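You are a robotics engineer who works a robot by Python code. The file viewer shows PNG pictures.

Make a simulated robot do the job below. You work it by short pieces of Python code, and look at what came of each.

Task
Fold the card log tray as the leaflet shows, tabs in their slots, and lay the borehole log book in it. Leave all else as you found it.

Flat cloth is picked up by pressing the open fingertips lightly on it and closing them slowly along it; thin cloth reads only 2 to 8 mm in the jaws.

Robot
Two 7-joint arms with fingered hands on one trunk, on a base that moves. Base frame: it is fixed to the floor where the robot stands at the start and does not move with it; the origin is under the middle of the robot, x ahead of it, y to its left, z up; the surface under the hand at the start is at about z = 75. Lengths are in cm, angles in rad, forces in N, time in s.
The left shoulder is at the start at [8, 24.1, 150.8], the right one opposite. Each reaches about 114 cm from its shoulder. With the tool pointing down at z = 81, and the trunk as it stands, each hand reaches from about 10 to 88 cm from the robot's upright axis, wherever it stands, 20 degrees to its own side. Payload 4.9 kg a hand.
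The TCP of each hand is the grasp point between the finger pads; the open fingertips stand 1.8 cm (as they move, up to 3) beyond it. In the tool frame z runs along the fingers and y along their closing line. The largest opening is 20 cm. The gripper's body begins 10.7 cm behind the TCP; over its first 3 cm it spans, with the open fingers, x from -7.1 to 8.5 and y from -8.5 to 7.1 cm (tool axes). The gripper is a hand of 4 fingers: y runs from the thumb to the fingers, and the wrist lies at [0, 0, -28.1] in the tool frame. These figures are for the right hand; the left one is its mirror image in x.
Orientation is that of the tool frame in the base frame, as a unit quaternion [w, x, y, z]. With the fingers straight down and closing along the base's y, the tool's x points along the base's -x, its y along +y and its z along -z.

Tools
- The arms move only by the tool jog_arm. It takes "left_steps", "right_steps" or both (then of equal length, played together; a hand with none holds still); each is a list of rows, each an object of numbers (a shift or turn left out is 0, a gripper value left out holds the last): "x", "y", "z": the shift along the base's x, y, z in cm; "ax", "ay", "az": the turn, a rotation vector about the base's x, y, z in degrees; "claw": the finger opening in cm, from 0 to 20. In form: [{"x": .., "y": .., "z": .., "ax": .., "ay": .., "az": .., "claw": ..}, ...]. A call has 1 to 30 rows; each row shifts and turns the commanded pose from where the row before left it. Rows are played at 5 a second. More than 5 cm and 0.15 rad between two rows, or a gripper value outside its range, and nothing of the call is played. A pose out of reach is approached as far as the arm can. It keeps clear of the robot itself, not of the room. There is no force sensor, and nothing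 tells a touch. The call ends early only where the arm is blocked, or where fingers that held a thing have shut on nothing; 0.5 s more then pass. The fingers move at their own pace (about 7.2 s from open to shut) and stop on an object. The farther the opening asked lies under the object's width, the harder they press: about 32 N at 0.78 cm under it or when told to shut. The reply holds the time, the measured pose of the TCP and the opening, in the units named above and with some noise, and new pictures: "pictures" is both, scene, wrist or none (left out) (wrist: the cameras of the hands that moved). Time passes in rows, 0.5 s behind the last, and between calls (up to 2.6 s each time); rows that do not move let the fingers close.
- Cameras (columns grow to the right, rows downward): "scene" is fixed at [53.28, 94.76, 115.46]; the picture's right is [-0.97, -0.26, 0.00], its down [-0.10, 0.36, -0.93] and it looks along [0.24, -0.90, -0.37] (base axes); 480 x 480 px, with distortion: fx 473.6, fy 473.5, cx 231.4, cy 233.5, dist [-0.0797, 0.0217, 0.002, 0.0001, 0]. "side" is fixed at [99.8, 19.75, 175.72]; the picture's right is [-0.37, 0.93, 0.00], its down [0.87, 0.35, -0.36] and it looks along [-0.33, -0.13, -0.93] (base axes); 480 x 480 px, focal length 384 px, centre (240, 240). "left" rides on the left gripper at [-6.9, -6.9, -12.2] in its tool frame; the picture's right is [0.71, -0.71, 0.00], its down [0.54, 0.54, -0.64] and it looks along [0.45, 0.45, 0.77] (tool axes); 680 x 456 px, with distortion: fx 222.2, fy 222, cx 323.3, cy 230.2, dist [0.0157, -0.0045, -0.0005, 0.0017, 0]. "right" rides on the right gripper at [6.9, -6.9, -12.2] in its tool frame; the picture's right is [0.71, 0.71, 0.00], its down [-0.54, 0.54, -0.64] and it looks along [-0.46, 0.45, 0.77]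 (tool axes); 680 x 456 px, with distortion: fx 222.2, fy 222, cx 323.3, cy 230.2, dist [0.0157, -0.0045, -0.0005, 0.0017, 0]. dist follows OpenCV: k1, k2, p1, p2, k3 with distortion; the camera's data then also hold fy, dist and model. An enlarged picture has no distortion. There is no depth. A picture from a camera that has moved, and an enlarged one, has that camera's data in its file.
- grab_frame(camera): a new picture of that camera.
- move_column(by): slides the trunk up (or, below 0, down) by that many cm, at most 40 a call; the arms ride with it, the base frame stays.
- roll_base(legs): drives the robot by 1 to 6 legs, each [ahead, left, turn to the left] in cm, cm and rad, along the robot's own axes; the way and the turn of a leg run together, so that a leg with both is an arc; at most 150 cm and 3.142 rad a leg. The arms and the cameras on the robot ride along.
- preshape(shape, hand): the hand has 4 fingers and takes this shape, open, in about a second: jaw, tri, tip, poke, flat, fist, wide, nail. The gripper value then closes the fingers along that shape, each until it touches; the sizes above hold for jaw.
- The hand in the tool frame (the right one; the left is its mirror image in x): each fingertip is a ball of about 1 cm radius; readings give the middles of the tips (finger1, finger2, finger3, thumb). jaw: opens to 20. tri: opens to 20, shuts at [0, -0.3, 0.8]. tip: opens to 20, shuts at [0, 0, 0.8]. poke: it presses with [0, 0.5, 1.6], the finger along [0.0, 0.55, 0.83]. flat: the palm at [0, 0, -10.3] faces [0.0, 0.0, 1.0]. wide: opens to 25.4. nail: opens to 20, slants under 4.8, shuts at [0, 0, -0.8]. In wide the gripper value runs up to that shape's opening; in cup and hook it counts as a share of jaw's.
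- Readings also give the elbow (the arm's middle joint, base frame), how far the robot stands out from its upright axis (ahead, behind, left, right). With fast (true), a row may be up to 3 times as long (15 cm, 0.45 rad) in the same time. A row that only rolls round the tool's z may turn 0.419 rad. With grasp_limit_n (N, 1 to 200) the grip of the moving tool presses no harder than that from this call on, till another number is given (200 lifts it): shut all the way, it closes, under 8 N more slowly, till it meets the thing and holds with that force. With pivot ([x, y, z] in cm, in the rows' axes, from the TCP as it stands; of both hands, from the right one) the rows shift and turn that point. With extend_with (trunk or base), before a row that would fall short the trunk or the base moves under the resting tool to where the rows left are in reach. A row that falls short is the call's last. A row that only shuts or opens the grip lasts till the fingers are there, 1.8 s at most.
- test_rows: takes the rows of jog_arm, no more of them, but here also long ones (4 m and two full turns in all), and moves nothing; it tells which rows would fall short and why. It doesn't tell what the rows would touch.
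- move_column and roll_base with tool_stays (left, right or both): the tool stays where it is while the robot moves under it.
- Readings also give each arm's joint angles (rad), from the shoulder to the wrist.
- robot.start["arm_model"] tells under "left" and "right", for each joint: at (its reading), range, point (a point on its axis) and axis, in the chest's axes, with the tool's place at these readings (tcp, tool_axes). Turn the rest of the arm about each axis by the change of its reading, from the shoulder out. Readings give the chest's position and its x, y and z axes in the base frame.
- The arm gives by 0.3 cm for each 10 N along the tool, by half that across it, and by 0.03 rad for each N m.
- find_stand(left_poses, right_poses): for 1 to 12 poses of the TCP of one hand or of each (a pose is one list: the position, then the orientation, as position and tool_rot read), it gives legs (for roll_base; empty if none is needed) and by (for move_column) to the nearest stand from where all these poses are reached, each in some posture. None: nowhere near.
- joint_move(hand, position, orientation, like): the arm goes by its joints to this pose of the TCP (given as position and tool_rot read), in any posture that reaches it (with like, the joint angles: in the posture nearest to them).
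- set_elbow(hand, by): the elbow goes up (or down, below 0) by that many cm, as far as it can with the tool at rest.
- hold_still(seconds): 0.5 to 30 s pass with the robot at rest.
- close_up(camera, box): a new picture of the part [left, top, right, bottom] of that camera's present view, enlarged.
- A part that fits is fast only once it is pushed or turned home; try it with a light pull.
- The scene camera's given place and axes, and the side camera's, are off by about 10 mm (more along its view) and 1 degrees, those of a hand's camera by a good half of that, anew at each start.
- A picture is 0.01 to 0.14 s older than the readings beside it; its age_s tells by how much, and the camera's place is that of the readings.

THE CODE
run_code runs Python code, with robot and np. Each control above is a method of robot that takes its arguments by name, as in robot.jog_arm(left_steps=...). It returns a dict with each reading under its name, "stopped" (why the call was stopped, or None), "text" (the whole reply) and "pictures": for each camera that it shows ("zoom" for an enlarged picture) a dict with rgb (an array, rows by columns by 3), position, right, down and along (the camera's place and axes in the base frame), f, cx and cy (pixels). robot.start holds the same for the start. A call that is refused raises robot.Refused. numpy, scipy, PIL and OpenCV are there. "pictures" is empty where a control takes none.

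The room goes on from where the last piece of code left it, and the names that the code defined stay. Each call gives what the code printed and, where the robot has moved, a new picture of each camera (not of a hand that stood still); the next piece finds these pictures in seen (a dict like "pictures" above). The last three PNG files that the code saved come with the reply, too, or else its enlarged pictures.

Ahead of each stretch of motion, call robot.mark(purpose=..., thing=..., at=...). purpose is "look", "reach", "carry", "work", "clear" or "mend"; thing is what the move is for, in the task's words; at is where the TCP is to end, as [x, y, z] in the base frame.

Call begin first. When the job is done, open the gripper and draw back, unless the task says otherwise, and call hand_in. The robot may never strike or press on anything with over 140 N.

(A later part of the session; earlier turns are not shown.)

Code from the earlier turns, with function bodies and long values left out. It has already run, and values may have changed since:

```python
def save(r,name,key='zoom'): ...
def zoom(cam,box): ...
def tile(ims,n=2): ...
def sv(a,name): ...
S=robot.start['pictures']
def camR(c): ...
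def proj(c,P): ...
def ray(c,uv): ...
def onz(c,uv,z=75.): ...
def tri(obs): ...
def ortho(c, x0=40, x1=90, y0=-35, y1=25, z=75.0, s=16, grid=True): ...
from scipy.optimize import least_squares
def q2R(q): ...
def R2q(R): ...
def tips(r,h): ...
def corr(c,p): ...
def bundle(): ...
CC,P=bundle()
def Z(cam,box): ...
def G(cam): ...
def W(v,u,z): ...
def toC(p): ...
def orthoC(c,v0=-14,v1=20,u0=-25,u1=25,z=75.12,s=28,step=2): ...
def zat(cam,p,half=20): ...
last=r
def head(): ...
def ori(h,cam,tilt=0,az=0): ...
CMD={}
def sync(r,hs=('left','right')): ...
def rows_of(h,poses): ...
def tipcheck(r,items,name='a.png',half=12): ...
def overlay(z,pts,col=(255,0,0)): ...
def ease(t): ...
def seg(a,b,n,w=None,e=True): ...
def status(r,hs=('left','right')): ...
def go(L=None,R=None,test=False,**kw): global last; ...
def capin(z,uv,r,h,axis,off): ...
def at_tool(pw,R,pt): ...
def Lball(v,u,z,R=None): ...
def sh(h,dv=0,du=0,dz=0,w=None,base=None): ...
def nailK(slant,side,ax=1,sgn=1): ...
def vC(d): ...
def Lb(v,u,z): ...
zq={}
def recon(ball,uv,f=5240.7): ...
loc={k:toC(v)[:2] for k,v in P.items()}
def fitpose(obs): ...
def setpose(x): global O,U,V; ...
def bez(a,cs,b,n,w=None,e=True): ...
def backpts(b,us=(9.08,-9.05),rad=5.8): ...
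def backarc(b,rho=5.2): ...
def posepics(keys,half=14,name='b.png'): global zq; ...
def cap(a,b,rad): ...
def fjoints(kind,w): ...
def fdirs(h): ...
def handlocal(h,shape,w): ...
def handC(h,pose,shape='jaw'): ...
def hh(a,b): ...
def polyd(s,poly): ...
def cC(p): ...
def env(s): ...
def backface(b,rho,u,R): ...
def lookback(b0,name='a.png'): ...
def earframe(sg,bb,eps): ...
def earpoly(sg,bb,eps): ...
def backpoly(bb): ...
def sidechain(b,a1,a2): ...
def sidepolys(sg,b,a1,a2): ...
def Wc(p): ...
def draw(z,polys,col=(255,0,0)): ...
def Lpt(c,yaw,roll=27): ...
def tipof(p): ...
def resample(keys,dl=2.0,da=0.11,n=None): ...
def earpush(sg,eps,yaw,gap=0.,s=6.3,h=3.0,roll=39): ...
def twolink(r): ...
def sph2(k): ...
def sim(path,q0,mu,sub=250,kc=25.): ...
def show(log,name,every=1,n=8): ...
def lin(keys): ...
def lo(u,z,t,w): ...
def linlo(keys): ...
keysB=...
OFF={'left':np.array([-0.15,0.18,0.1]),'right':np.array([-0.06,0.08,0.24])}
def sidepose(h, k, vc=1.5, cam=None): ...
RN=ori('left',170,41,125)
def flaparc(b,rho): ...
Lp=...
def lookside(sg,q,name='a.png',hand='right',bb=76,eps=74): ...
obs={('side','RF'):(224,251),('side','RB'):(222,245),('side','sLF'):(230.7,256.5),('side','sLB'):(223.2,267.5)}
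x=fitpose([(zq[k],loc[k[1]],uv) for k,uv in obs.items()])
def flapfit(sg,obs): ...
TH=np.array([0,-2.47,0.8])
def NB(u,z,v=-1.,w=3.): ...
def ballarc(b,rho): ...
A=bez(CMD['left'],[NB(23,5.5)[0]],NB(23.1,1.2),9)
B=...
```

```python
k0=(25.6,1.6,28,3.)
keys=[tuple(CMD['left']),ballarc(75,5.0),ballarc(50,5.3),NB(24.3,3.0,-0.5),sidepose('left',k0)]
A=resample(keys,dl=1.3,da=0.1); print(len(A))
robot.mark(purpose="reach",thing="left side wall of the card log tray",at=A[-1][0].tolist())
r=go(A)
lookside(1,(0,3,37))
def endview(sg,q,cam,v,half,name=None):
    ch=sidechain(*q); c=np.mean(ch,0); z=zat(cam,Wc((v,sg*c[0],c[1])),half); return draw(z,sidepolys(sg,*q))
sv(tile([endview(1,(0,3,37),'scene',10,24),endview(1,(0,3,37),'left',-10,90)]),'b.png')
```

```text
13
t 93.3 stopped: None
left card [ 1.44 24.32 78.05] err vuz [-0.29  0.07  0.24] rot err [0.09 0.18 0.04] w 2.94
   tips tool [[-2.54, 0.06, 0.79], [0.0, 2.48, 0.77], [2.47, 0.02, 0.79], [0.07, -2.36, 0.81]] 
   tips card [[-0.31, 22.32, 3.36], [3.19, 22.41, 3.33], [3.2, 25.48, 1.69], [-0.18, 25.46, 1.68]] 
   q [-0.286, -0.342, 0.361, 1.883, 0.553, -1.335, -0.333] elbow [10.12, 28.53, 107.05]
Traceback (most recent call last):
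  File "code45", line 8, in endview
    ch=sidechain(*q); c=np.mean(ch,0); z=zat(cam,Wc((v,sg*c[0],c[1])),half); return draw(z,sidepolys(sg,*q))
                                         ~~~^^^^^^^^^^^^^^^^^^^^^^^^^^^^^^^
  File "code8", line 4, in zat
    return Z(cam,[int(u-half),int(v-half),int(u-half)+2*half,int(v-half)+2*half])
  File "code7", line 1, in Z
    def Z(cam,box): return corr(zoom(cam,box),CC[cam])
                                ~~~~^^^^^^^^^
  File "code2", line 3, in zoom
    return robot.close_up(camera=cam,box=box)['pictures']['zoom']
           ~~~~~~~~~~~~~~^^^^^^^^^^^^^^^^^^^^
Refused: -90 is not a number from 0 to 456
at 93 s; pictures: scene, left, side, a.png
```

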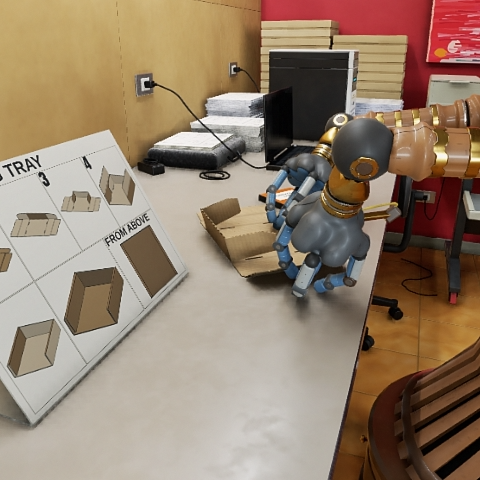

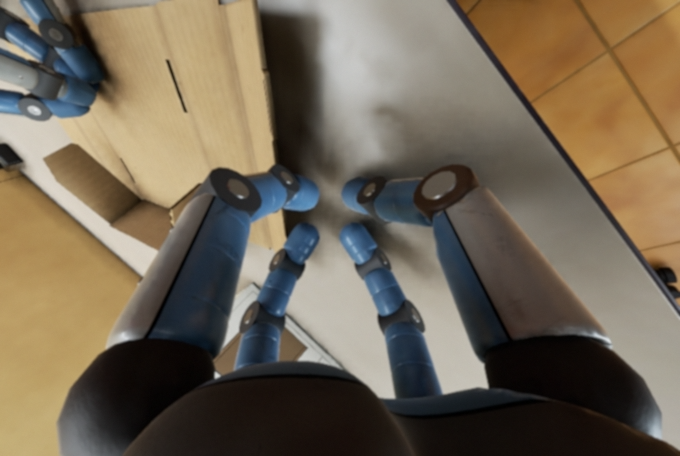

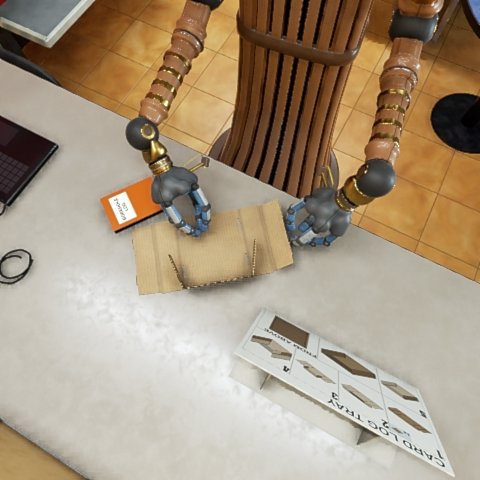

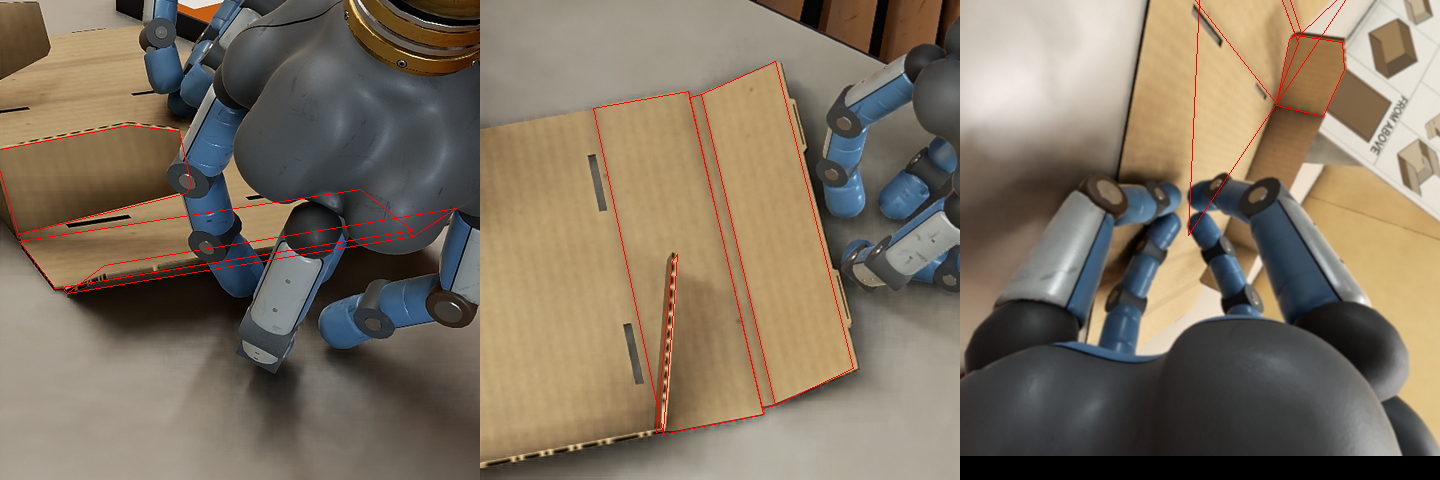

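```python
def zat(cam,p,half=20):
    c=corr(S[cam],CC[cam]) if cam in('side','scene') else G(cam)
    u,v=proj(c,p)[0]; Hh,Ww=c['rgb'].shape[:2]
    u=int(np.clip(u-half,0,Ww-2*half)); v=int(np.clip(v-half,0,Hh-2*half))
    return Z(cam,[u,v,u+2*half,v+2*half])
keysA=[(0,k0),(1,(24.9,1.45,22,3.)),(1,(24.2,1.6,25,3.)),(3,(22.3,1.6,44,4.2)),(2,(20.5,1.6,55,5.3)),(3,(17,1.6,62,6.5)),(2,(14.6,2.1,62,6.5)),(2,(13.1,3.5,60,6.5)),(2,(11.6,4.3,55,6.5)),(1,(10.9,4.4,50,6.5))]
path=linlo(keysA+keysB); print(len(path))
show(sim(path,(0,2,32),1.2),'a.png')
for q0 in((0,2,28),(0,2,32),(0,2,38)):
    for mu in(0.15,0.6,1.5):
        lg=sim(path,q0,mu); print(q0,mu,lg[12][0],lg[17][0],lg[-1][0],round(max(l[1] for l in lg[:18]),1))
ks=lin(keysA+keysB); Rh=handC('right',(np.array(last['right_position']),CMD['right'][1],1.5))
print(min(hh(handC('left',sidepose('left',k,1.2)),Rh) for k in ks), min(env(handC('left',sidepose('left',k,1.2)))['table'] for k in ks)+OFF['left'][2])
```

```text
34
(0, 2, 28) 0.15 [35.67 44.52 66.17] [85.53 24.75 48.55] [83.63 84.02 90.04] 4.0
(0, 2, 28) 0.6 [49.3  41.65 60.57] [85.99 25.01 47.53] [ 83.26  70.27 103.21] 20.1
(0, 2, 28) 1.5 [41.59 43.45 63.79] [87.06 24.85 45.98] [83.49 82.93 91.03] 24.4
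(0, 2, 32) 0.15 [32.29 42.89 69.93] [85.4  22.85 51.01] [83.63 83.99 90.07] 3.1
(0, 2, 32) 0.6 [48.11 40.   63.47] [85.21 22.7  51.45] [ 83.17  68.47 104.9 ] 12.1
(0, 2, 32) 1.5 [41.84 41.41 65.96] [87.25 22.89 48.03] [83.38 79.22 94.62] 15.9
(0, 2, 38) 0.15 [32.24 39.72 73.38] [85.3  19.93 54.58] [83.64 81.14 92.94] 3.2
(0, 2, 38) 0.6 [46.5  37.45 67.6 ] [85.05 19.43 55.49] [ 83.17  68.14 105.2 ] 4.5
(0, 2, 38) 1.5 [42.35 38.35 69.14] [87.68 19.86 50.95] [ 83.2   73.41 100.18] 6.5
(1.39, 0, 0) 0.13
at 93 s; pictures: a.png
```

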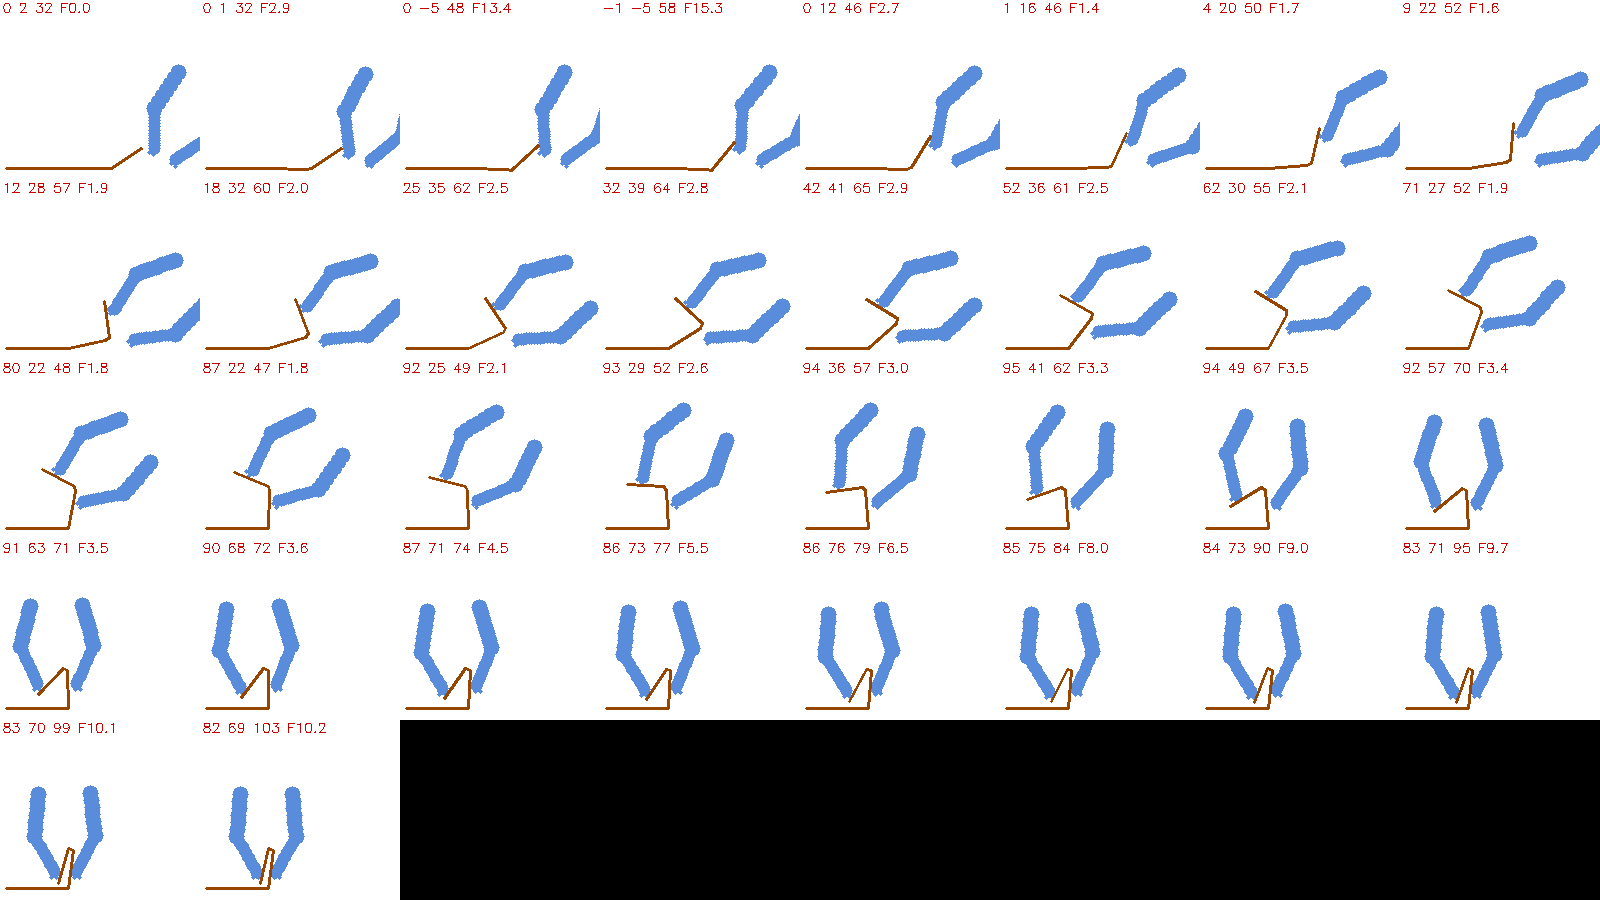

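```python
keysA=[(0,k0),(1,(24.9,1.45,22,3.)),(1,(24.2,1.9,26,3.)),(3,(22.3,1.75,44,4.2)),(2,(20.5,1.65,55,5.3)),(3,(17,1.65,62,6.5)),(2,(14.6,2.1,62,6.5)),(2,(13.1,3.5,60,6.5)),(2,(11.6,4.3,55,6.5)),(1,(10.9,4.4,50,6.5))]
ks=lin(keysA+keysB)
PL=[sidepose('left',k,1.3) for k in ks]
robot.mark(purpose="work",thing="left side wall of the card log tray",at=PL[17][0].tolist())
r=go(PL[1:12])
lookside(1,(32,39,64)); sv(endview(1,(32,39,64),'scene',8,30),'b.png')
```

```text
t 96.0 stopped: None
left card [ 1.4  15.09 80.05] err vuz [-0.13  0.17  0.48] rot err [-0.24  0.37  0.33] w 6.68
   tips tool [[-4.2, 0.07, 0.86], [-0.1, 4.63, 0.83], [4.22, 0.06, 0.86], [0.04, -4.16, 0.76]] 
   tips card [[-1.49, 12.9, 7.48], [4.64, 12.81, 7.74], [4.4, 15.73, 2.18], [-1.54, 15.8, 2.24]] 
   q [-0.206, -0.311, 0.34, 1.621, 1.25, -1.091, -0.808] elbow [11.29, 28.0, 107.24]
at 97 s; pictures: scene, left, side, a.png, b.png
```

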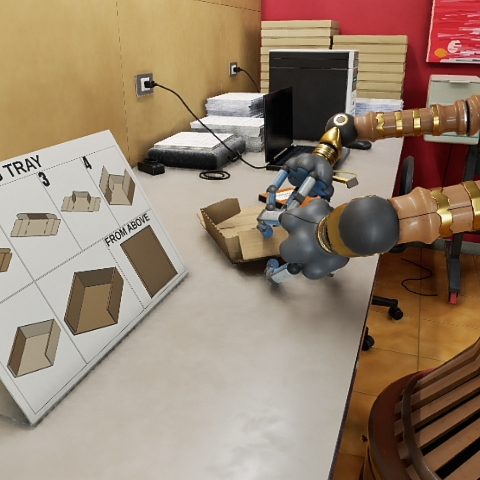

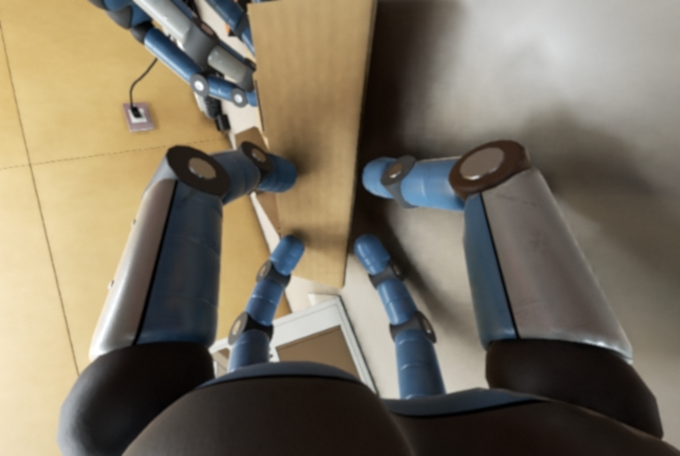

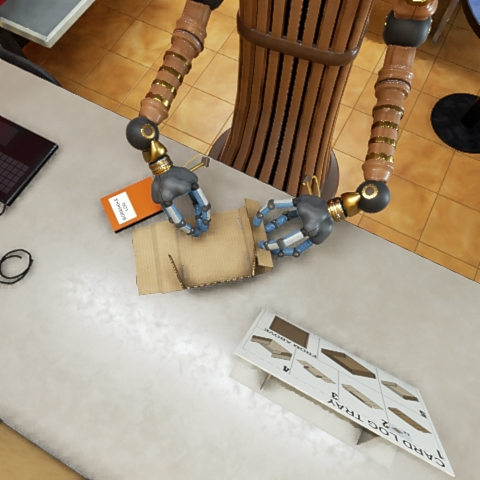

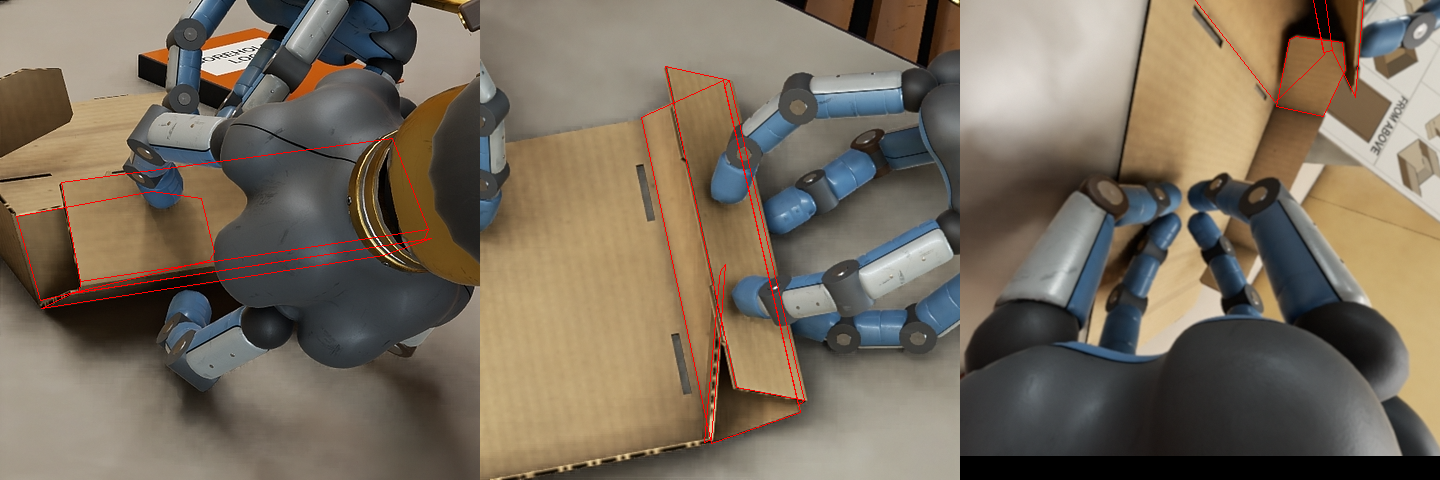

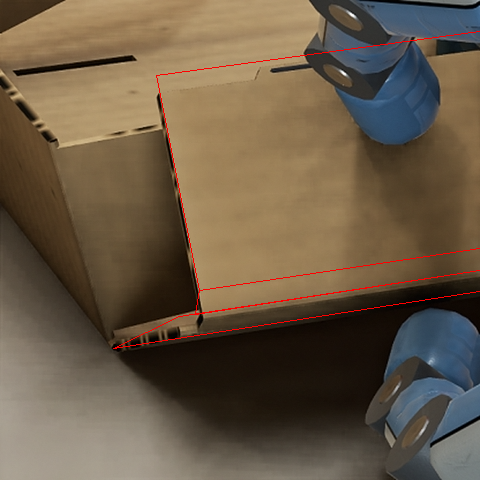

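```python
r=go(PL[12:18])
lookside(1,(86,23,50),eps=88); sv(tile([endview(1,(86,23,50),'scene',8,30),zat('right',Wc((3,9,4)),80)]),'b.png')
```

```text
t 98.4 stopped: None
left card [ 1.39  9.56 82.19] err vuz [-0.14  0.15  0.3 ] rot err [ 0.02 -0.18  0.23] w 6.49
   tips tool [[-4.2, -0.04, 0.81], [-0.01, 4.32, 0.84], [4.3, -0.1, 0.86], [0.04, -4.16, 0.76]] 
   tips card [[-1.61, 7.04, 9.07], [4.44, 6.96, 9.16], [4.36, 10.91, 4.41], [-1.53, 10.87, 4.57]] 
   q [-0.269, -0.264, 0.241, 1.773, 0.859, -1.087, -0.417] elbow [13.38, 27.14, 106.49]
at 98 s; pictures: scene, left, side, a.png, b.png
```

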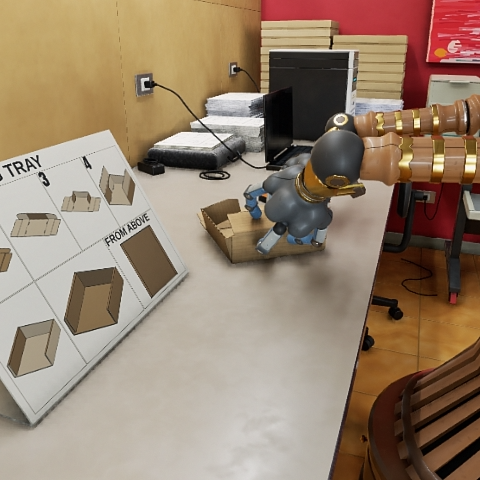

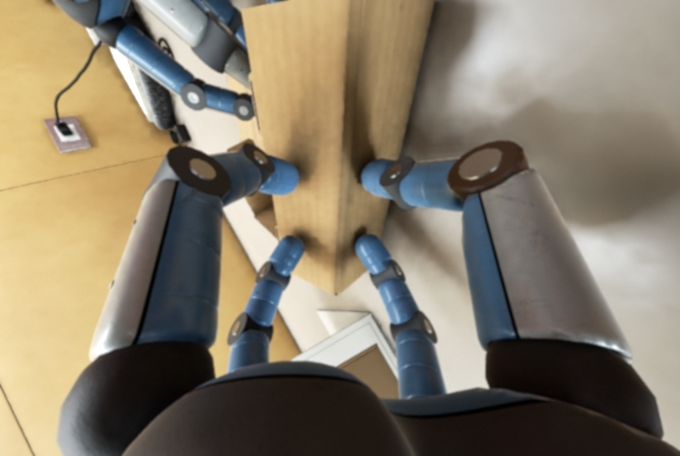

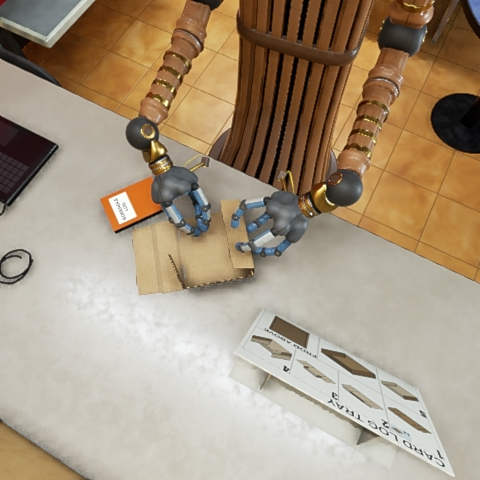

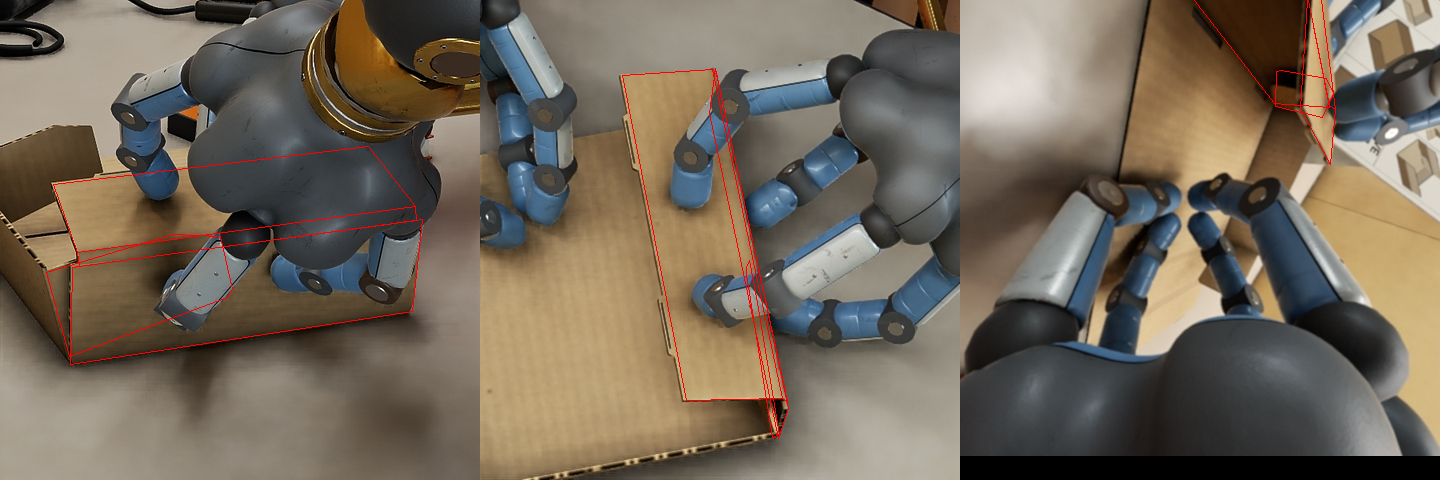

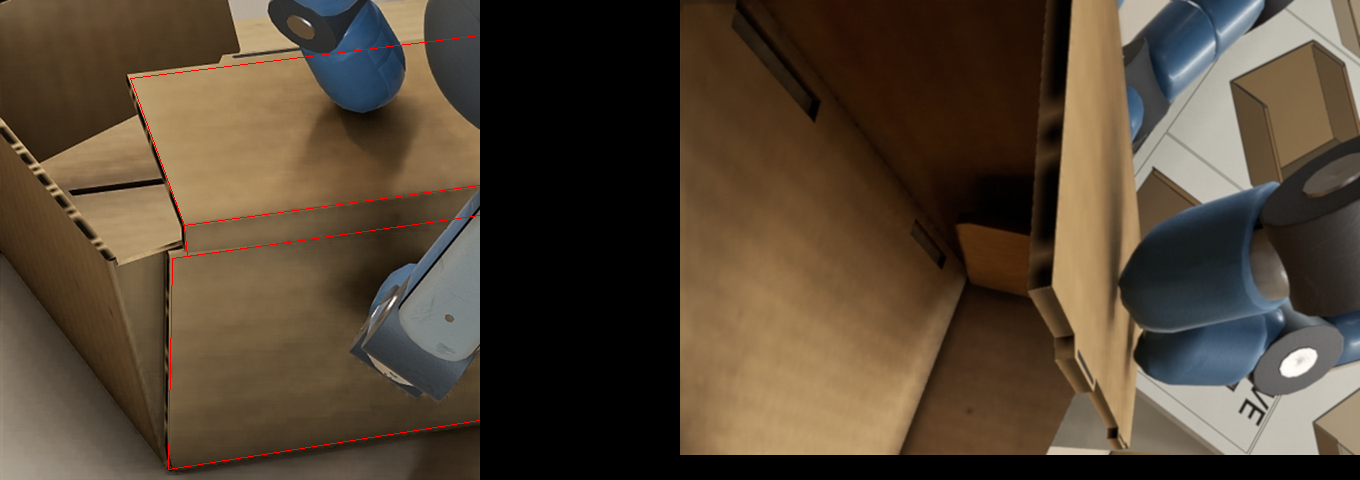

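```python
robot.mark(purpose="work",thing="left inner flap of the card log tray",at=PL[-1][0].tolist())
r=go(PL[18:25])
lookside(1,(89,57,70),eps=90,bb=85); sv(tile([endview(1,(89,57,70),'scene',8,30),zat('side',Wc((9,8,4)),22),np.rot90(zat('right',Wc((0,9,3)),100)['rgb'])[100:580]],3),'b.png')
```

```text
t 100.3 stopped: None
left card [ 1.27  7.86 79.44] err vuz [-0.26  0.34 -0.  ] rot err [-0.05  0.18  0.09] w 6.08
   tips tool [[-2.52, 0.12, 0.15], [-0.17, 2.43, -0.01], [3.09, -0.11, 0.43], [0.05, -3.28, 0.42]] 
   tips card [[-0.43, 6.0, 4.43], [2.87, 6.03, 4.58], [3.37, 10.13, 4.18], [-1.02, 10.22, 4.2]] 
   q [-0.428, 0.091, 0.068, 1.602, -0.01, -1.702, 0.14] elbow [28.29, 20.87, 106.71]
at 101 s; pictures: scene, left, side, a.png, b.png
```

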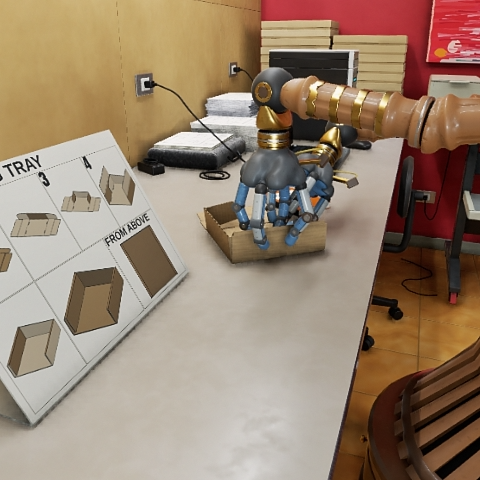

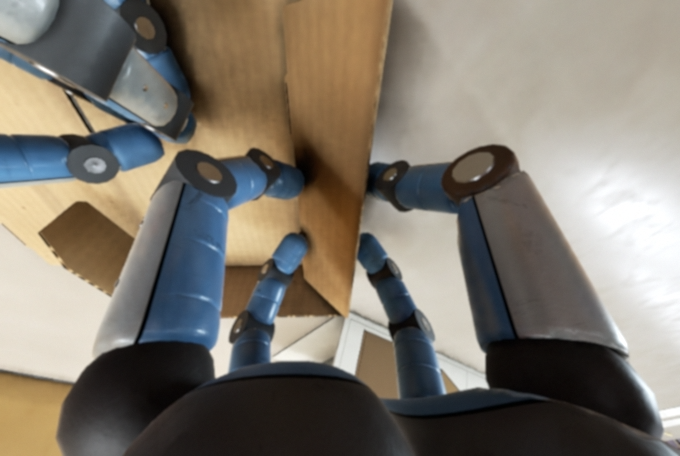

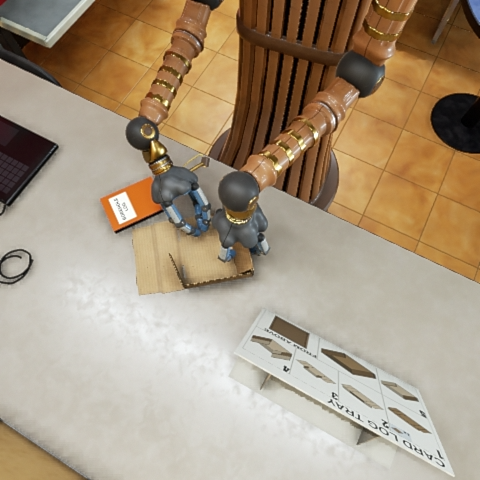

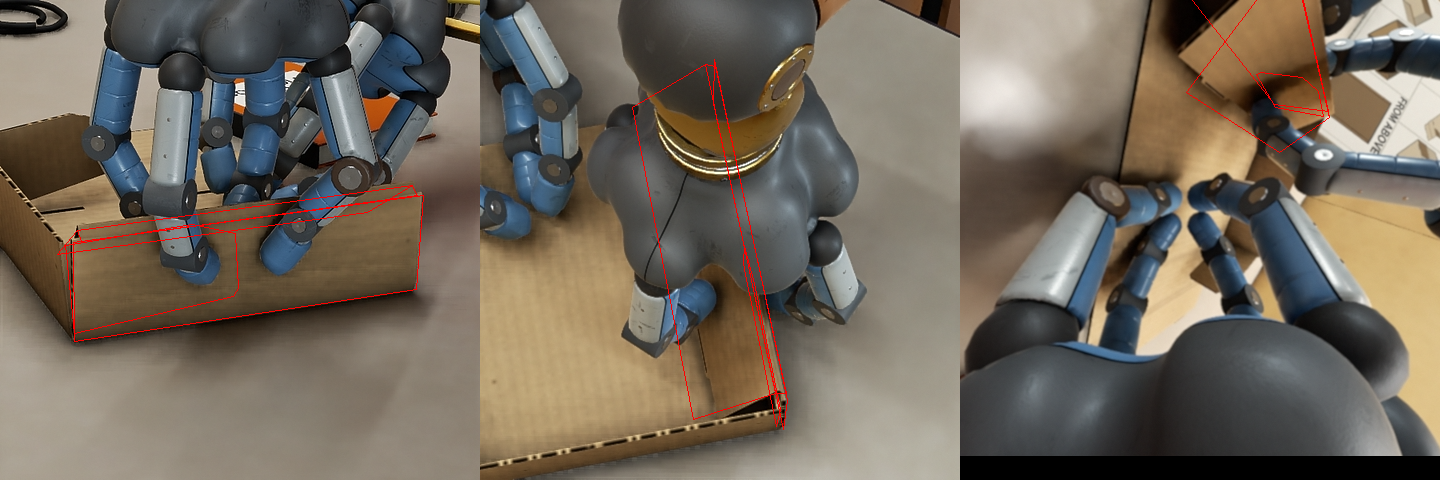

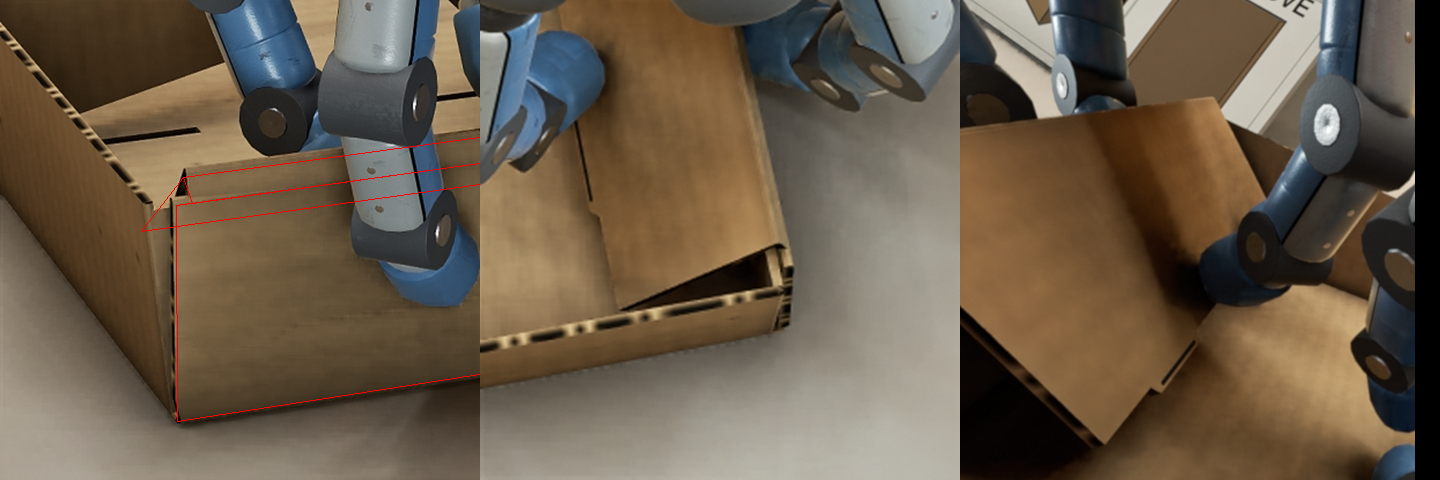

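```python
def cen(h,u,z,w,vc=1.3,t=0):
    sg=1 if h=='left' else -1
    return (Wc(np.array([vc,sg*u,z])-OFF[h]),ori(h,180 if h=='left' else CAMR,t,90*sg),w)
OFF['left']=np.array([-0.23,0.2,0.15])
Lp=[cen('left',*a) for a in ((7.9,4.5,6.0),(8.15,4.25,5.5),(8.4,4.0,5.0),(8.6,3.8,4.5),(8.75,3.6,4.0),(8.88,3.45,3.5),(8.98,3.35,3.0),(9.03,3.3,2.6),(9.05,3.25,2.2))]
r=go(Lp,grasp_limit_n=18)
def lookfin(sg,q=(90,90,90),hand='right'):
    lookside(sg,q,eps=90,bb=86,hand=hand)
    sv(tile([endview(sg,q,'scene',8,30),zat('side',Wc((8,sg*8,3)),22),np.rot90(zat(hand,Wc((-4,sg*9,1)),90)['rgb'],sg)[100:580]],3),'b.png')
lookfin(1)
```

```text
t 109.4 stopped: None
left card [ 1.37  8.69 78.16] err vuz [-0.16 -0.16  0.21] rot err [-0.5  -0.11  0.02] w 5.16
   tips tool [[-2.48, 0.29, 0.26], [-0.3, 2.34, 0.22], [2.2, -0.13, 0.1], [-0.02, -2.41, 0.22]] 
   tips card [[-0.18, 6.73, 3.07], [2.81, 6.82, 3.1], [2.83, 10.34, 3.19], [-0.35, 10.38, 3.08]] 
   q [-0.417, 0.066, 0.075, 1.599, 0.003, -1.66, 0.12] elbow [26.85, 21.62, 106.51]
at 109 s; pictures: scene, left, side, a.png, b.png
```

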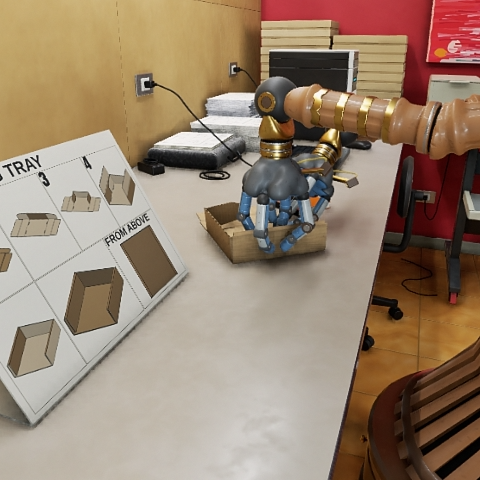

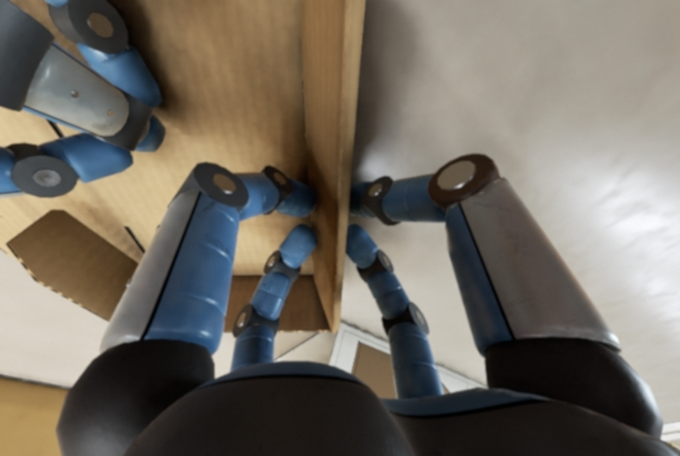

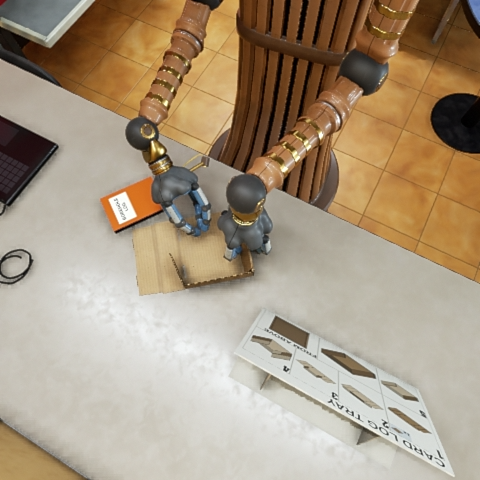

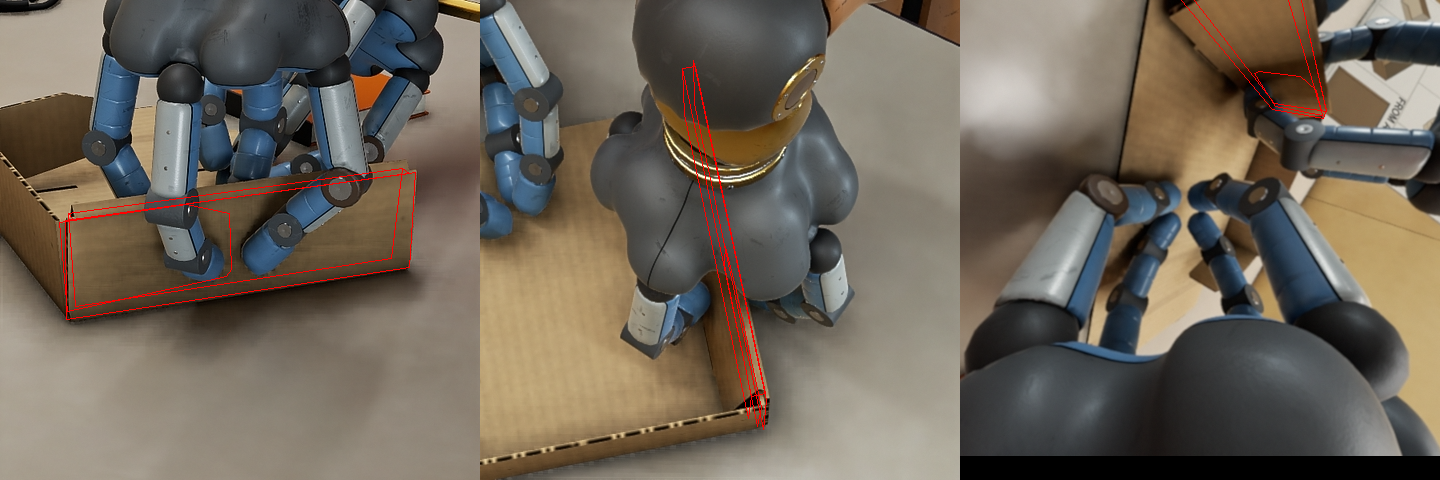

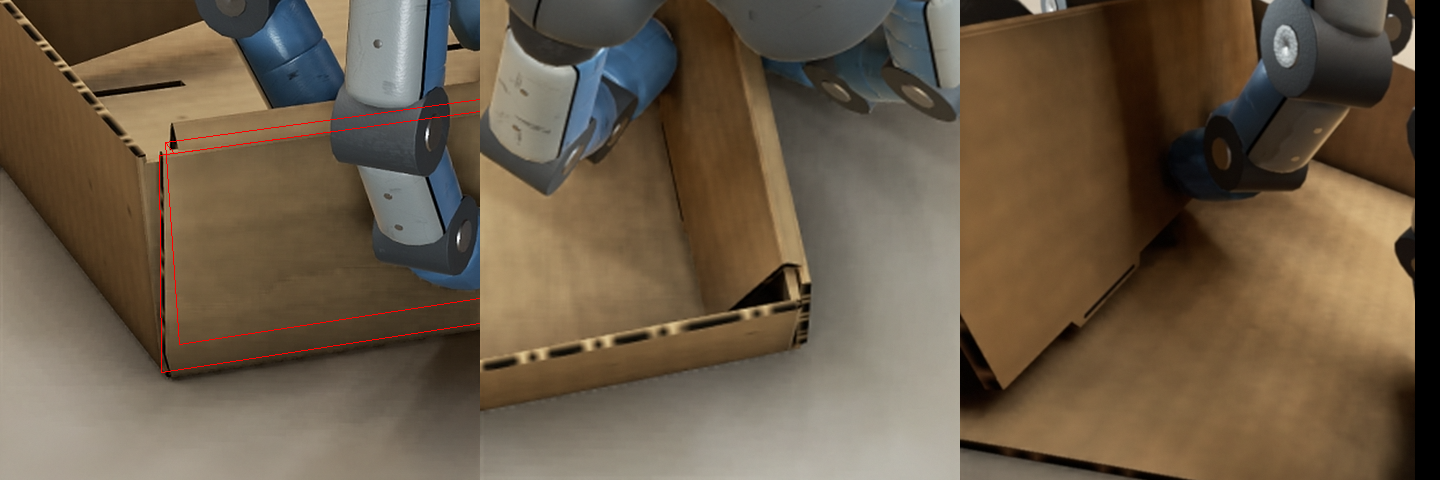

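```python
status(last,['right'])
z1=zat('right',Wc((-7,7.5,0.5)),40); z2=zat('left',Wc((-8,8,3)),50)
sv(tile([np.rot90(overlay(z1,[Wc((v,u,.27)) for v in(-7.25,-3.55,-9.58) for u in(7,7.5,8.45)])),z2['rgb']]),'a.png')
loc['wLF']=np.array([-10.3,9.4]); loc['wRF']=np.array([-10.3,-15.2]); loc['wRB']=np.array([10.3,-15.2])
posepics((('scene','wLF'),('side','wRB'),('side','RF'),('side','RB'),('side','sRB'),('scene','sRB')))
```

```text
right card [-5.66 -2.82 77.89] err vuz [ 0.07 -0.08  1.04] rot err [-0.19 -0.45  0.17] w 1.41
   tips tool [[1.68, -0.03, 0.84], [0.03, 1.76, 0.82], [-1.65, -0.02, 0.89], [0.02, -1.66, 0.85]] 
   tips card [[-4.91, -1.13, 3.39], [-3.84, -3.31, 3.49], [-5.24, -3.9, 1.57], [-6.24, -1.79, 1.6]] 
   q [0.063, -0.225, -0.044, 1.641, 0.841, -1.045, -0.543] elbow [14.69, -23.47, 106.3]
scene wLF [[240.49 251.25]]
side wRB [[247.84 247.08]]
side RF [[240.4  251.82]]
side RB [[254.87 244.11]]
side sRB [[241.83 247.9 ]]
scene sRB [[245.08 243.62]]
at 109 s; pictures: a.png, b.png
```

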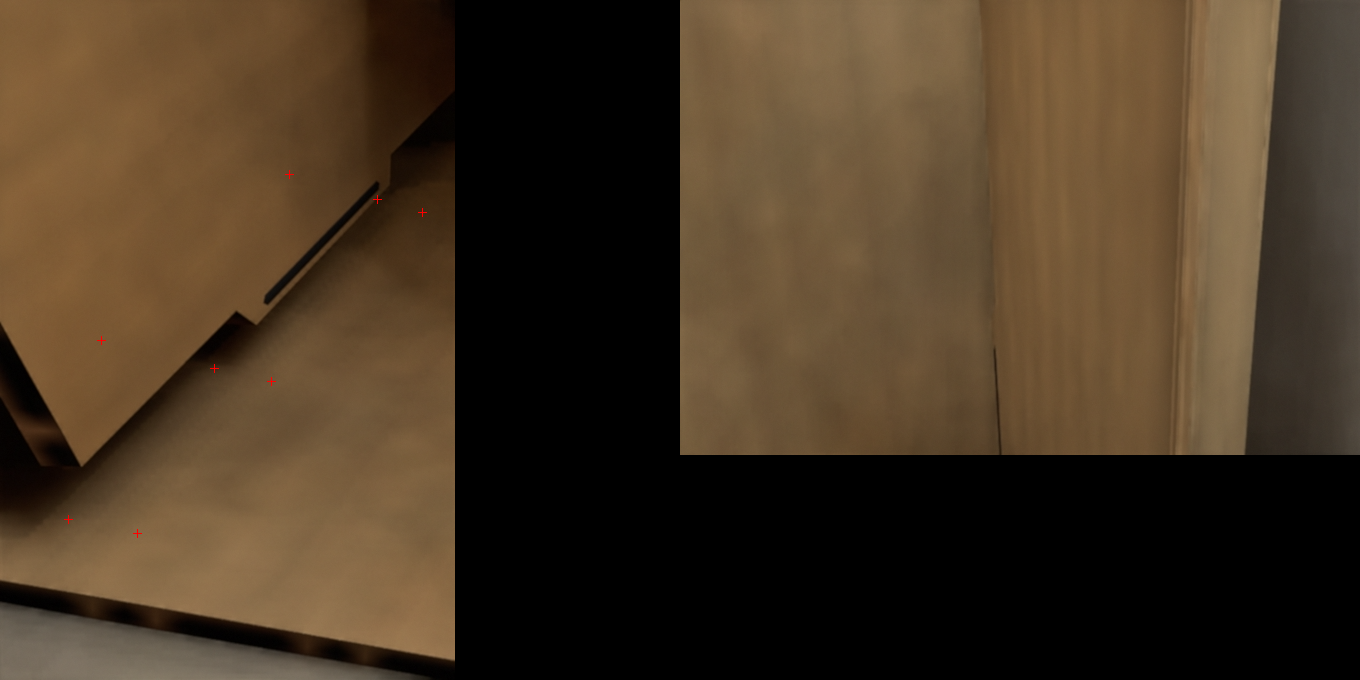

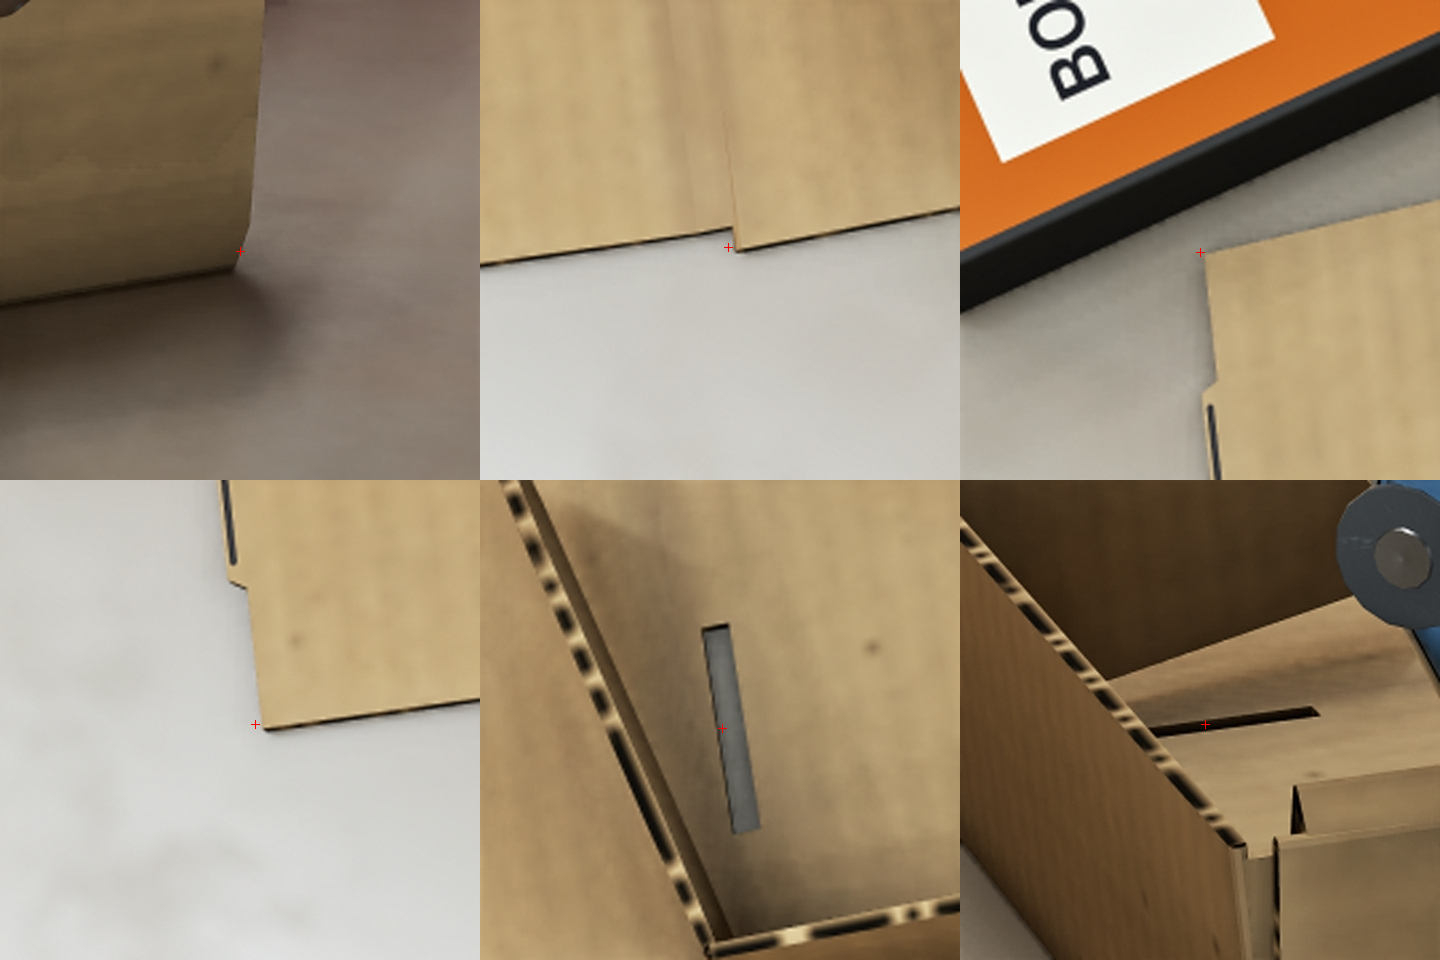

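```python
obs={('side','RF'):(244,254),('side','RB'):(264,248),('side','sRB'):(251,248.5)}
x=fitpose([(zq[k],loc[k[1]],uv) for k,uv in obs.items()]); setpose(x)
r=go([cen('left',8.85,3.3,1.2),cen('left',8.85,3.3,1.2)],grasp_limit_n=32)
lookfin(1); sv(np.rot90(overlay(zat('right',Wc((-7,7.5,0.5)),40),[Wc((v,u,.27)) for v in(-7.25,-3.55,-9.58) for u in(7,7.5,8.45)])),'c.png')
```

```text
shift [-0.01  0.11] turn 0.23495321739531821 res [ 0.86  1.35  0.36 -0.8  -1.19 -0.36]
t 110.3 stopped: None
left card [ 1.28  8.8  78.06] err vuz [-0.25  0.15  0.06] rot err [-0.41 -0.04  0.2 ] w 5.05
   tips tool [[-2.06, 0.42, 0.03], [-0.43, 1.92, 0.04], [2.04, -0.25, -0.02], [0.01, -2.18, 0.03]] 
   tips card [[0.13, 7.04, 3.2], [2.34, 7.14, 3.18], [2.54, 10.42, 3.22], [-0.26, 10.34, 3.18]] 
   q [-0.419, 0.063, 0.073, 1.6, 0.0, -1.66, 0.131] elbow [26.98, 21.73, 106.48]
at 111 s; pictures: scene, side, a.png, b.png, c.png
```

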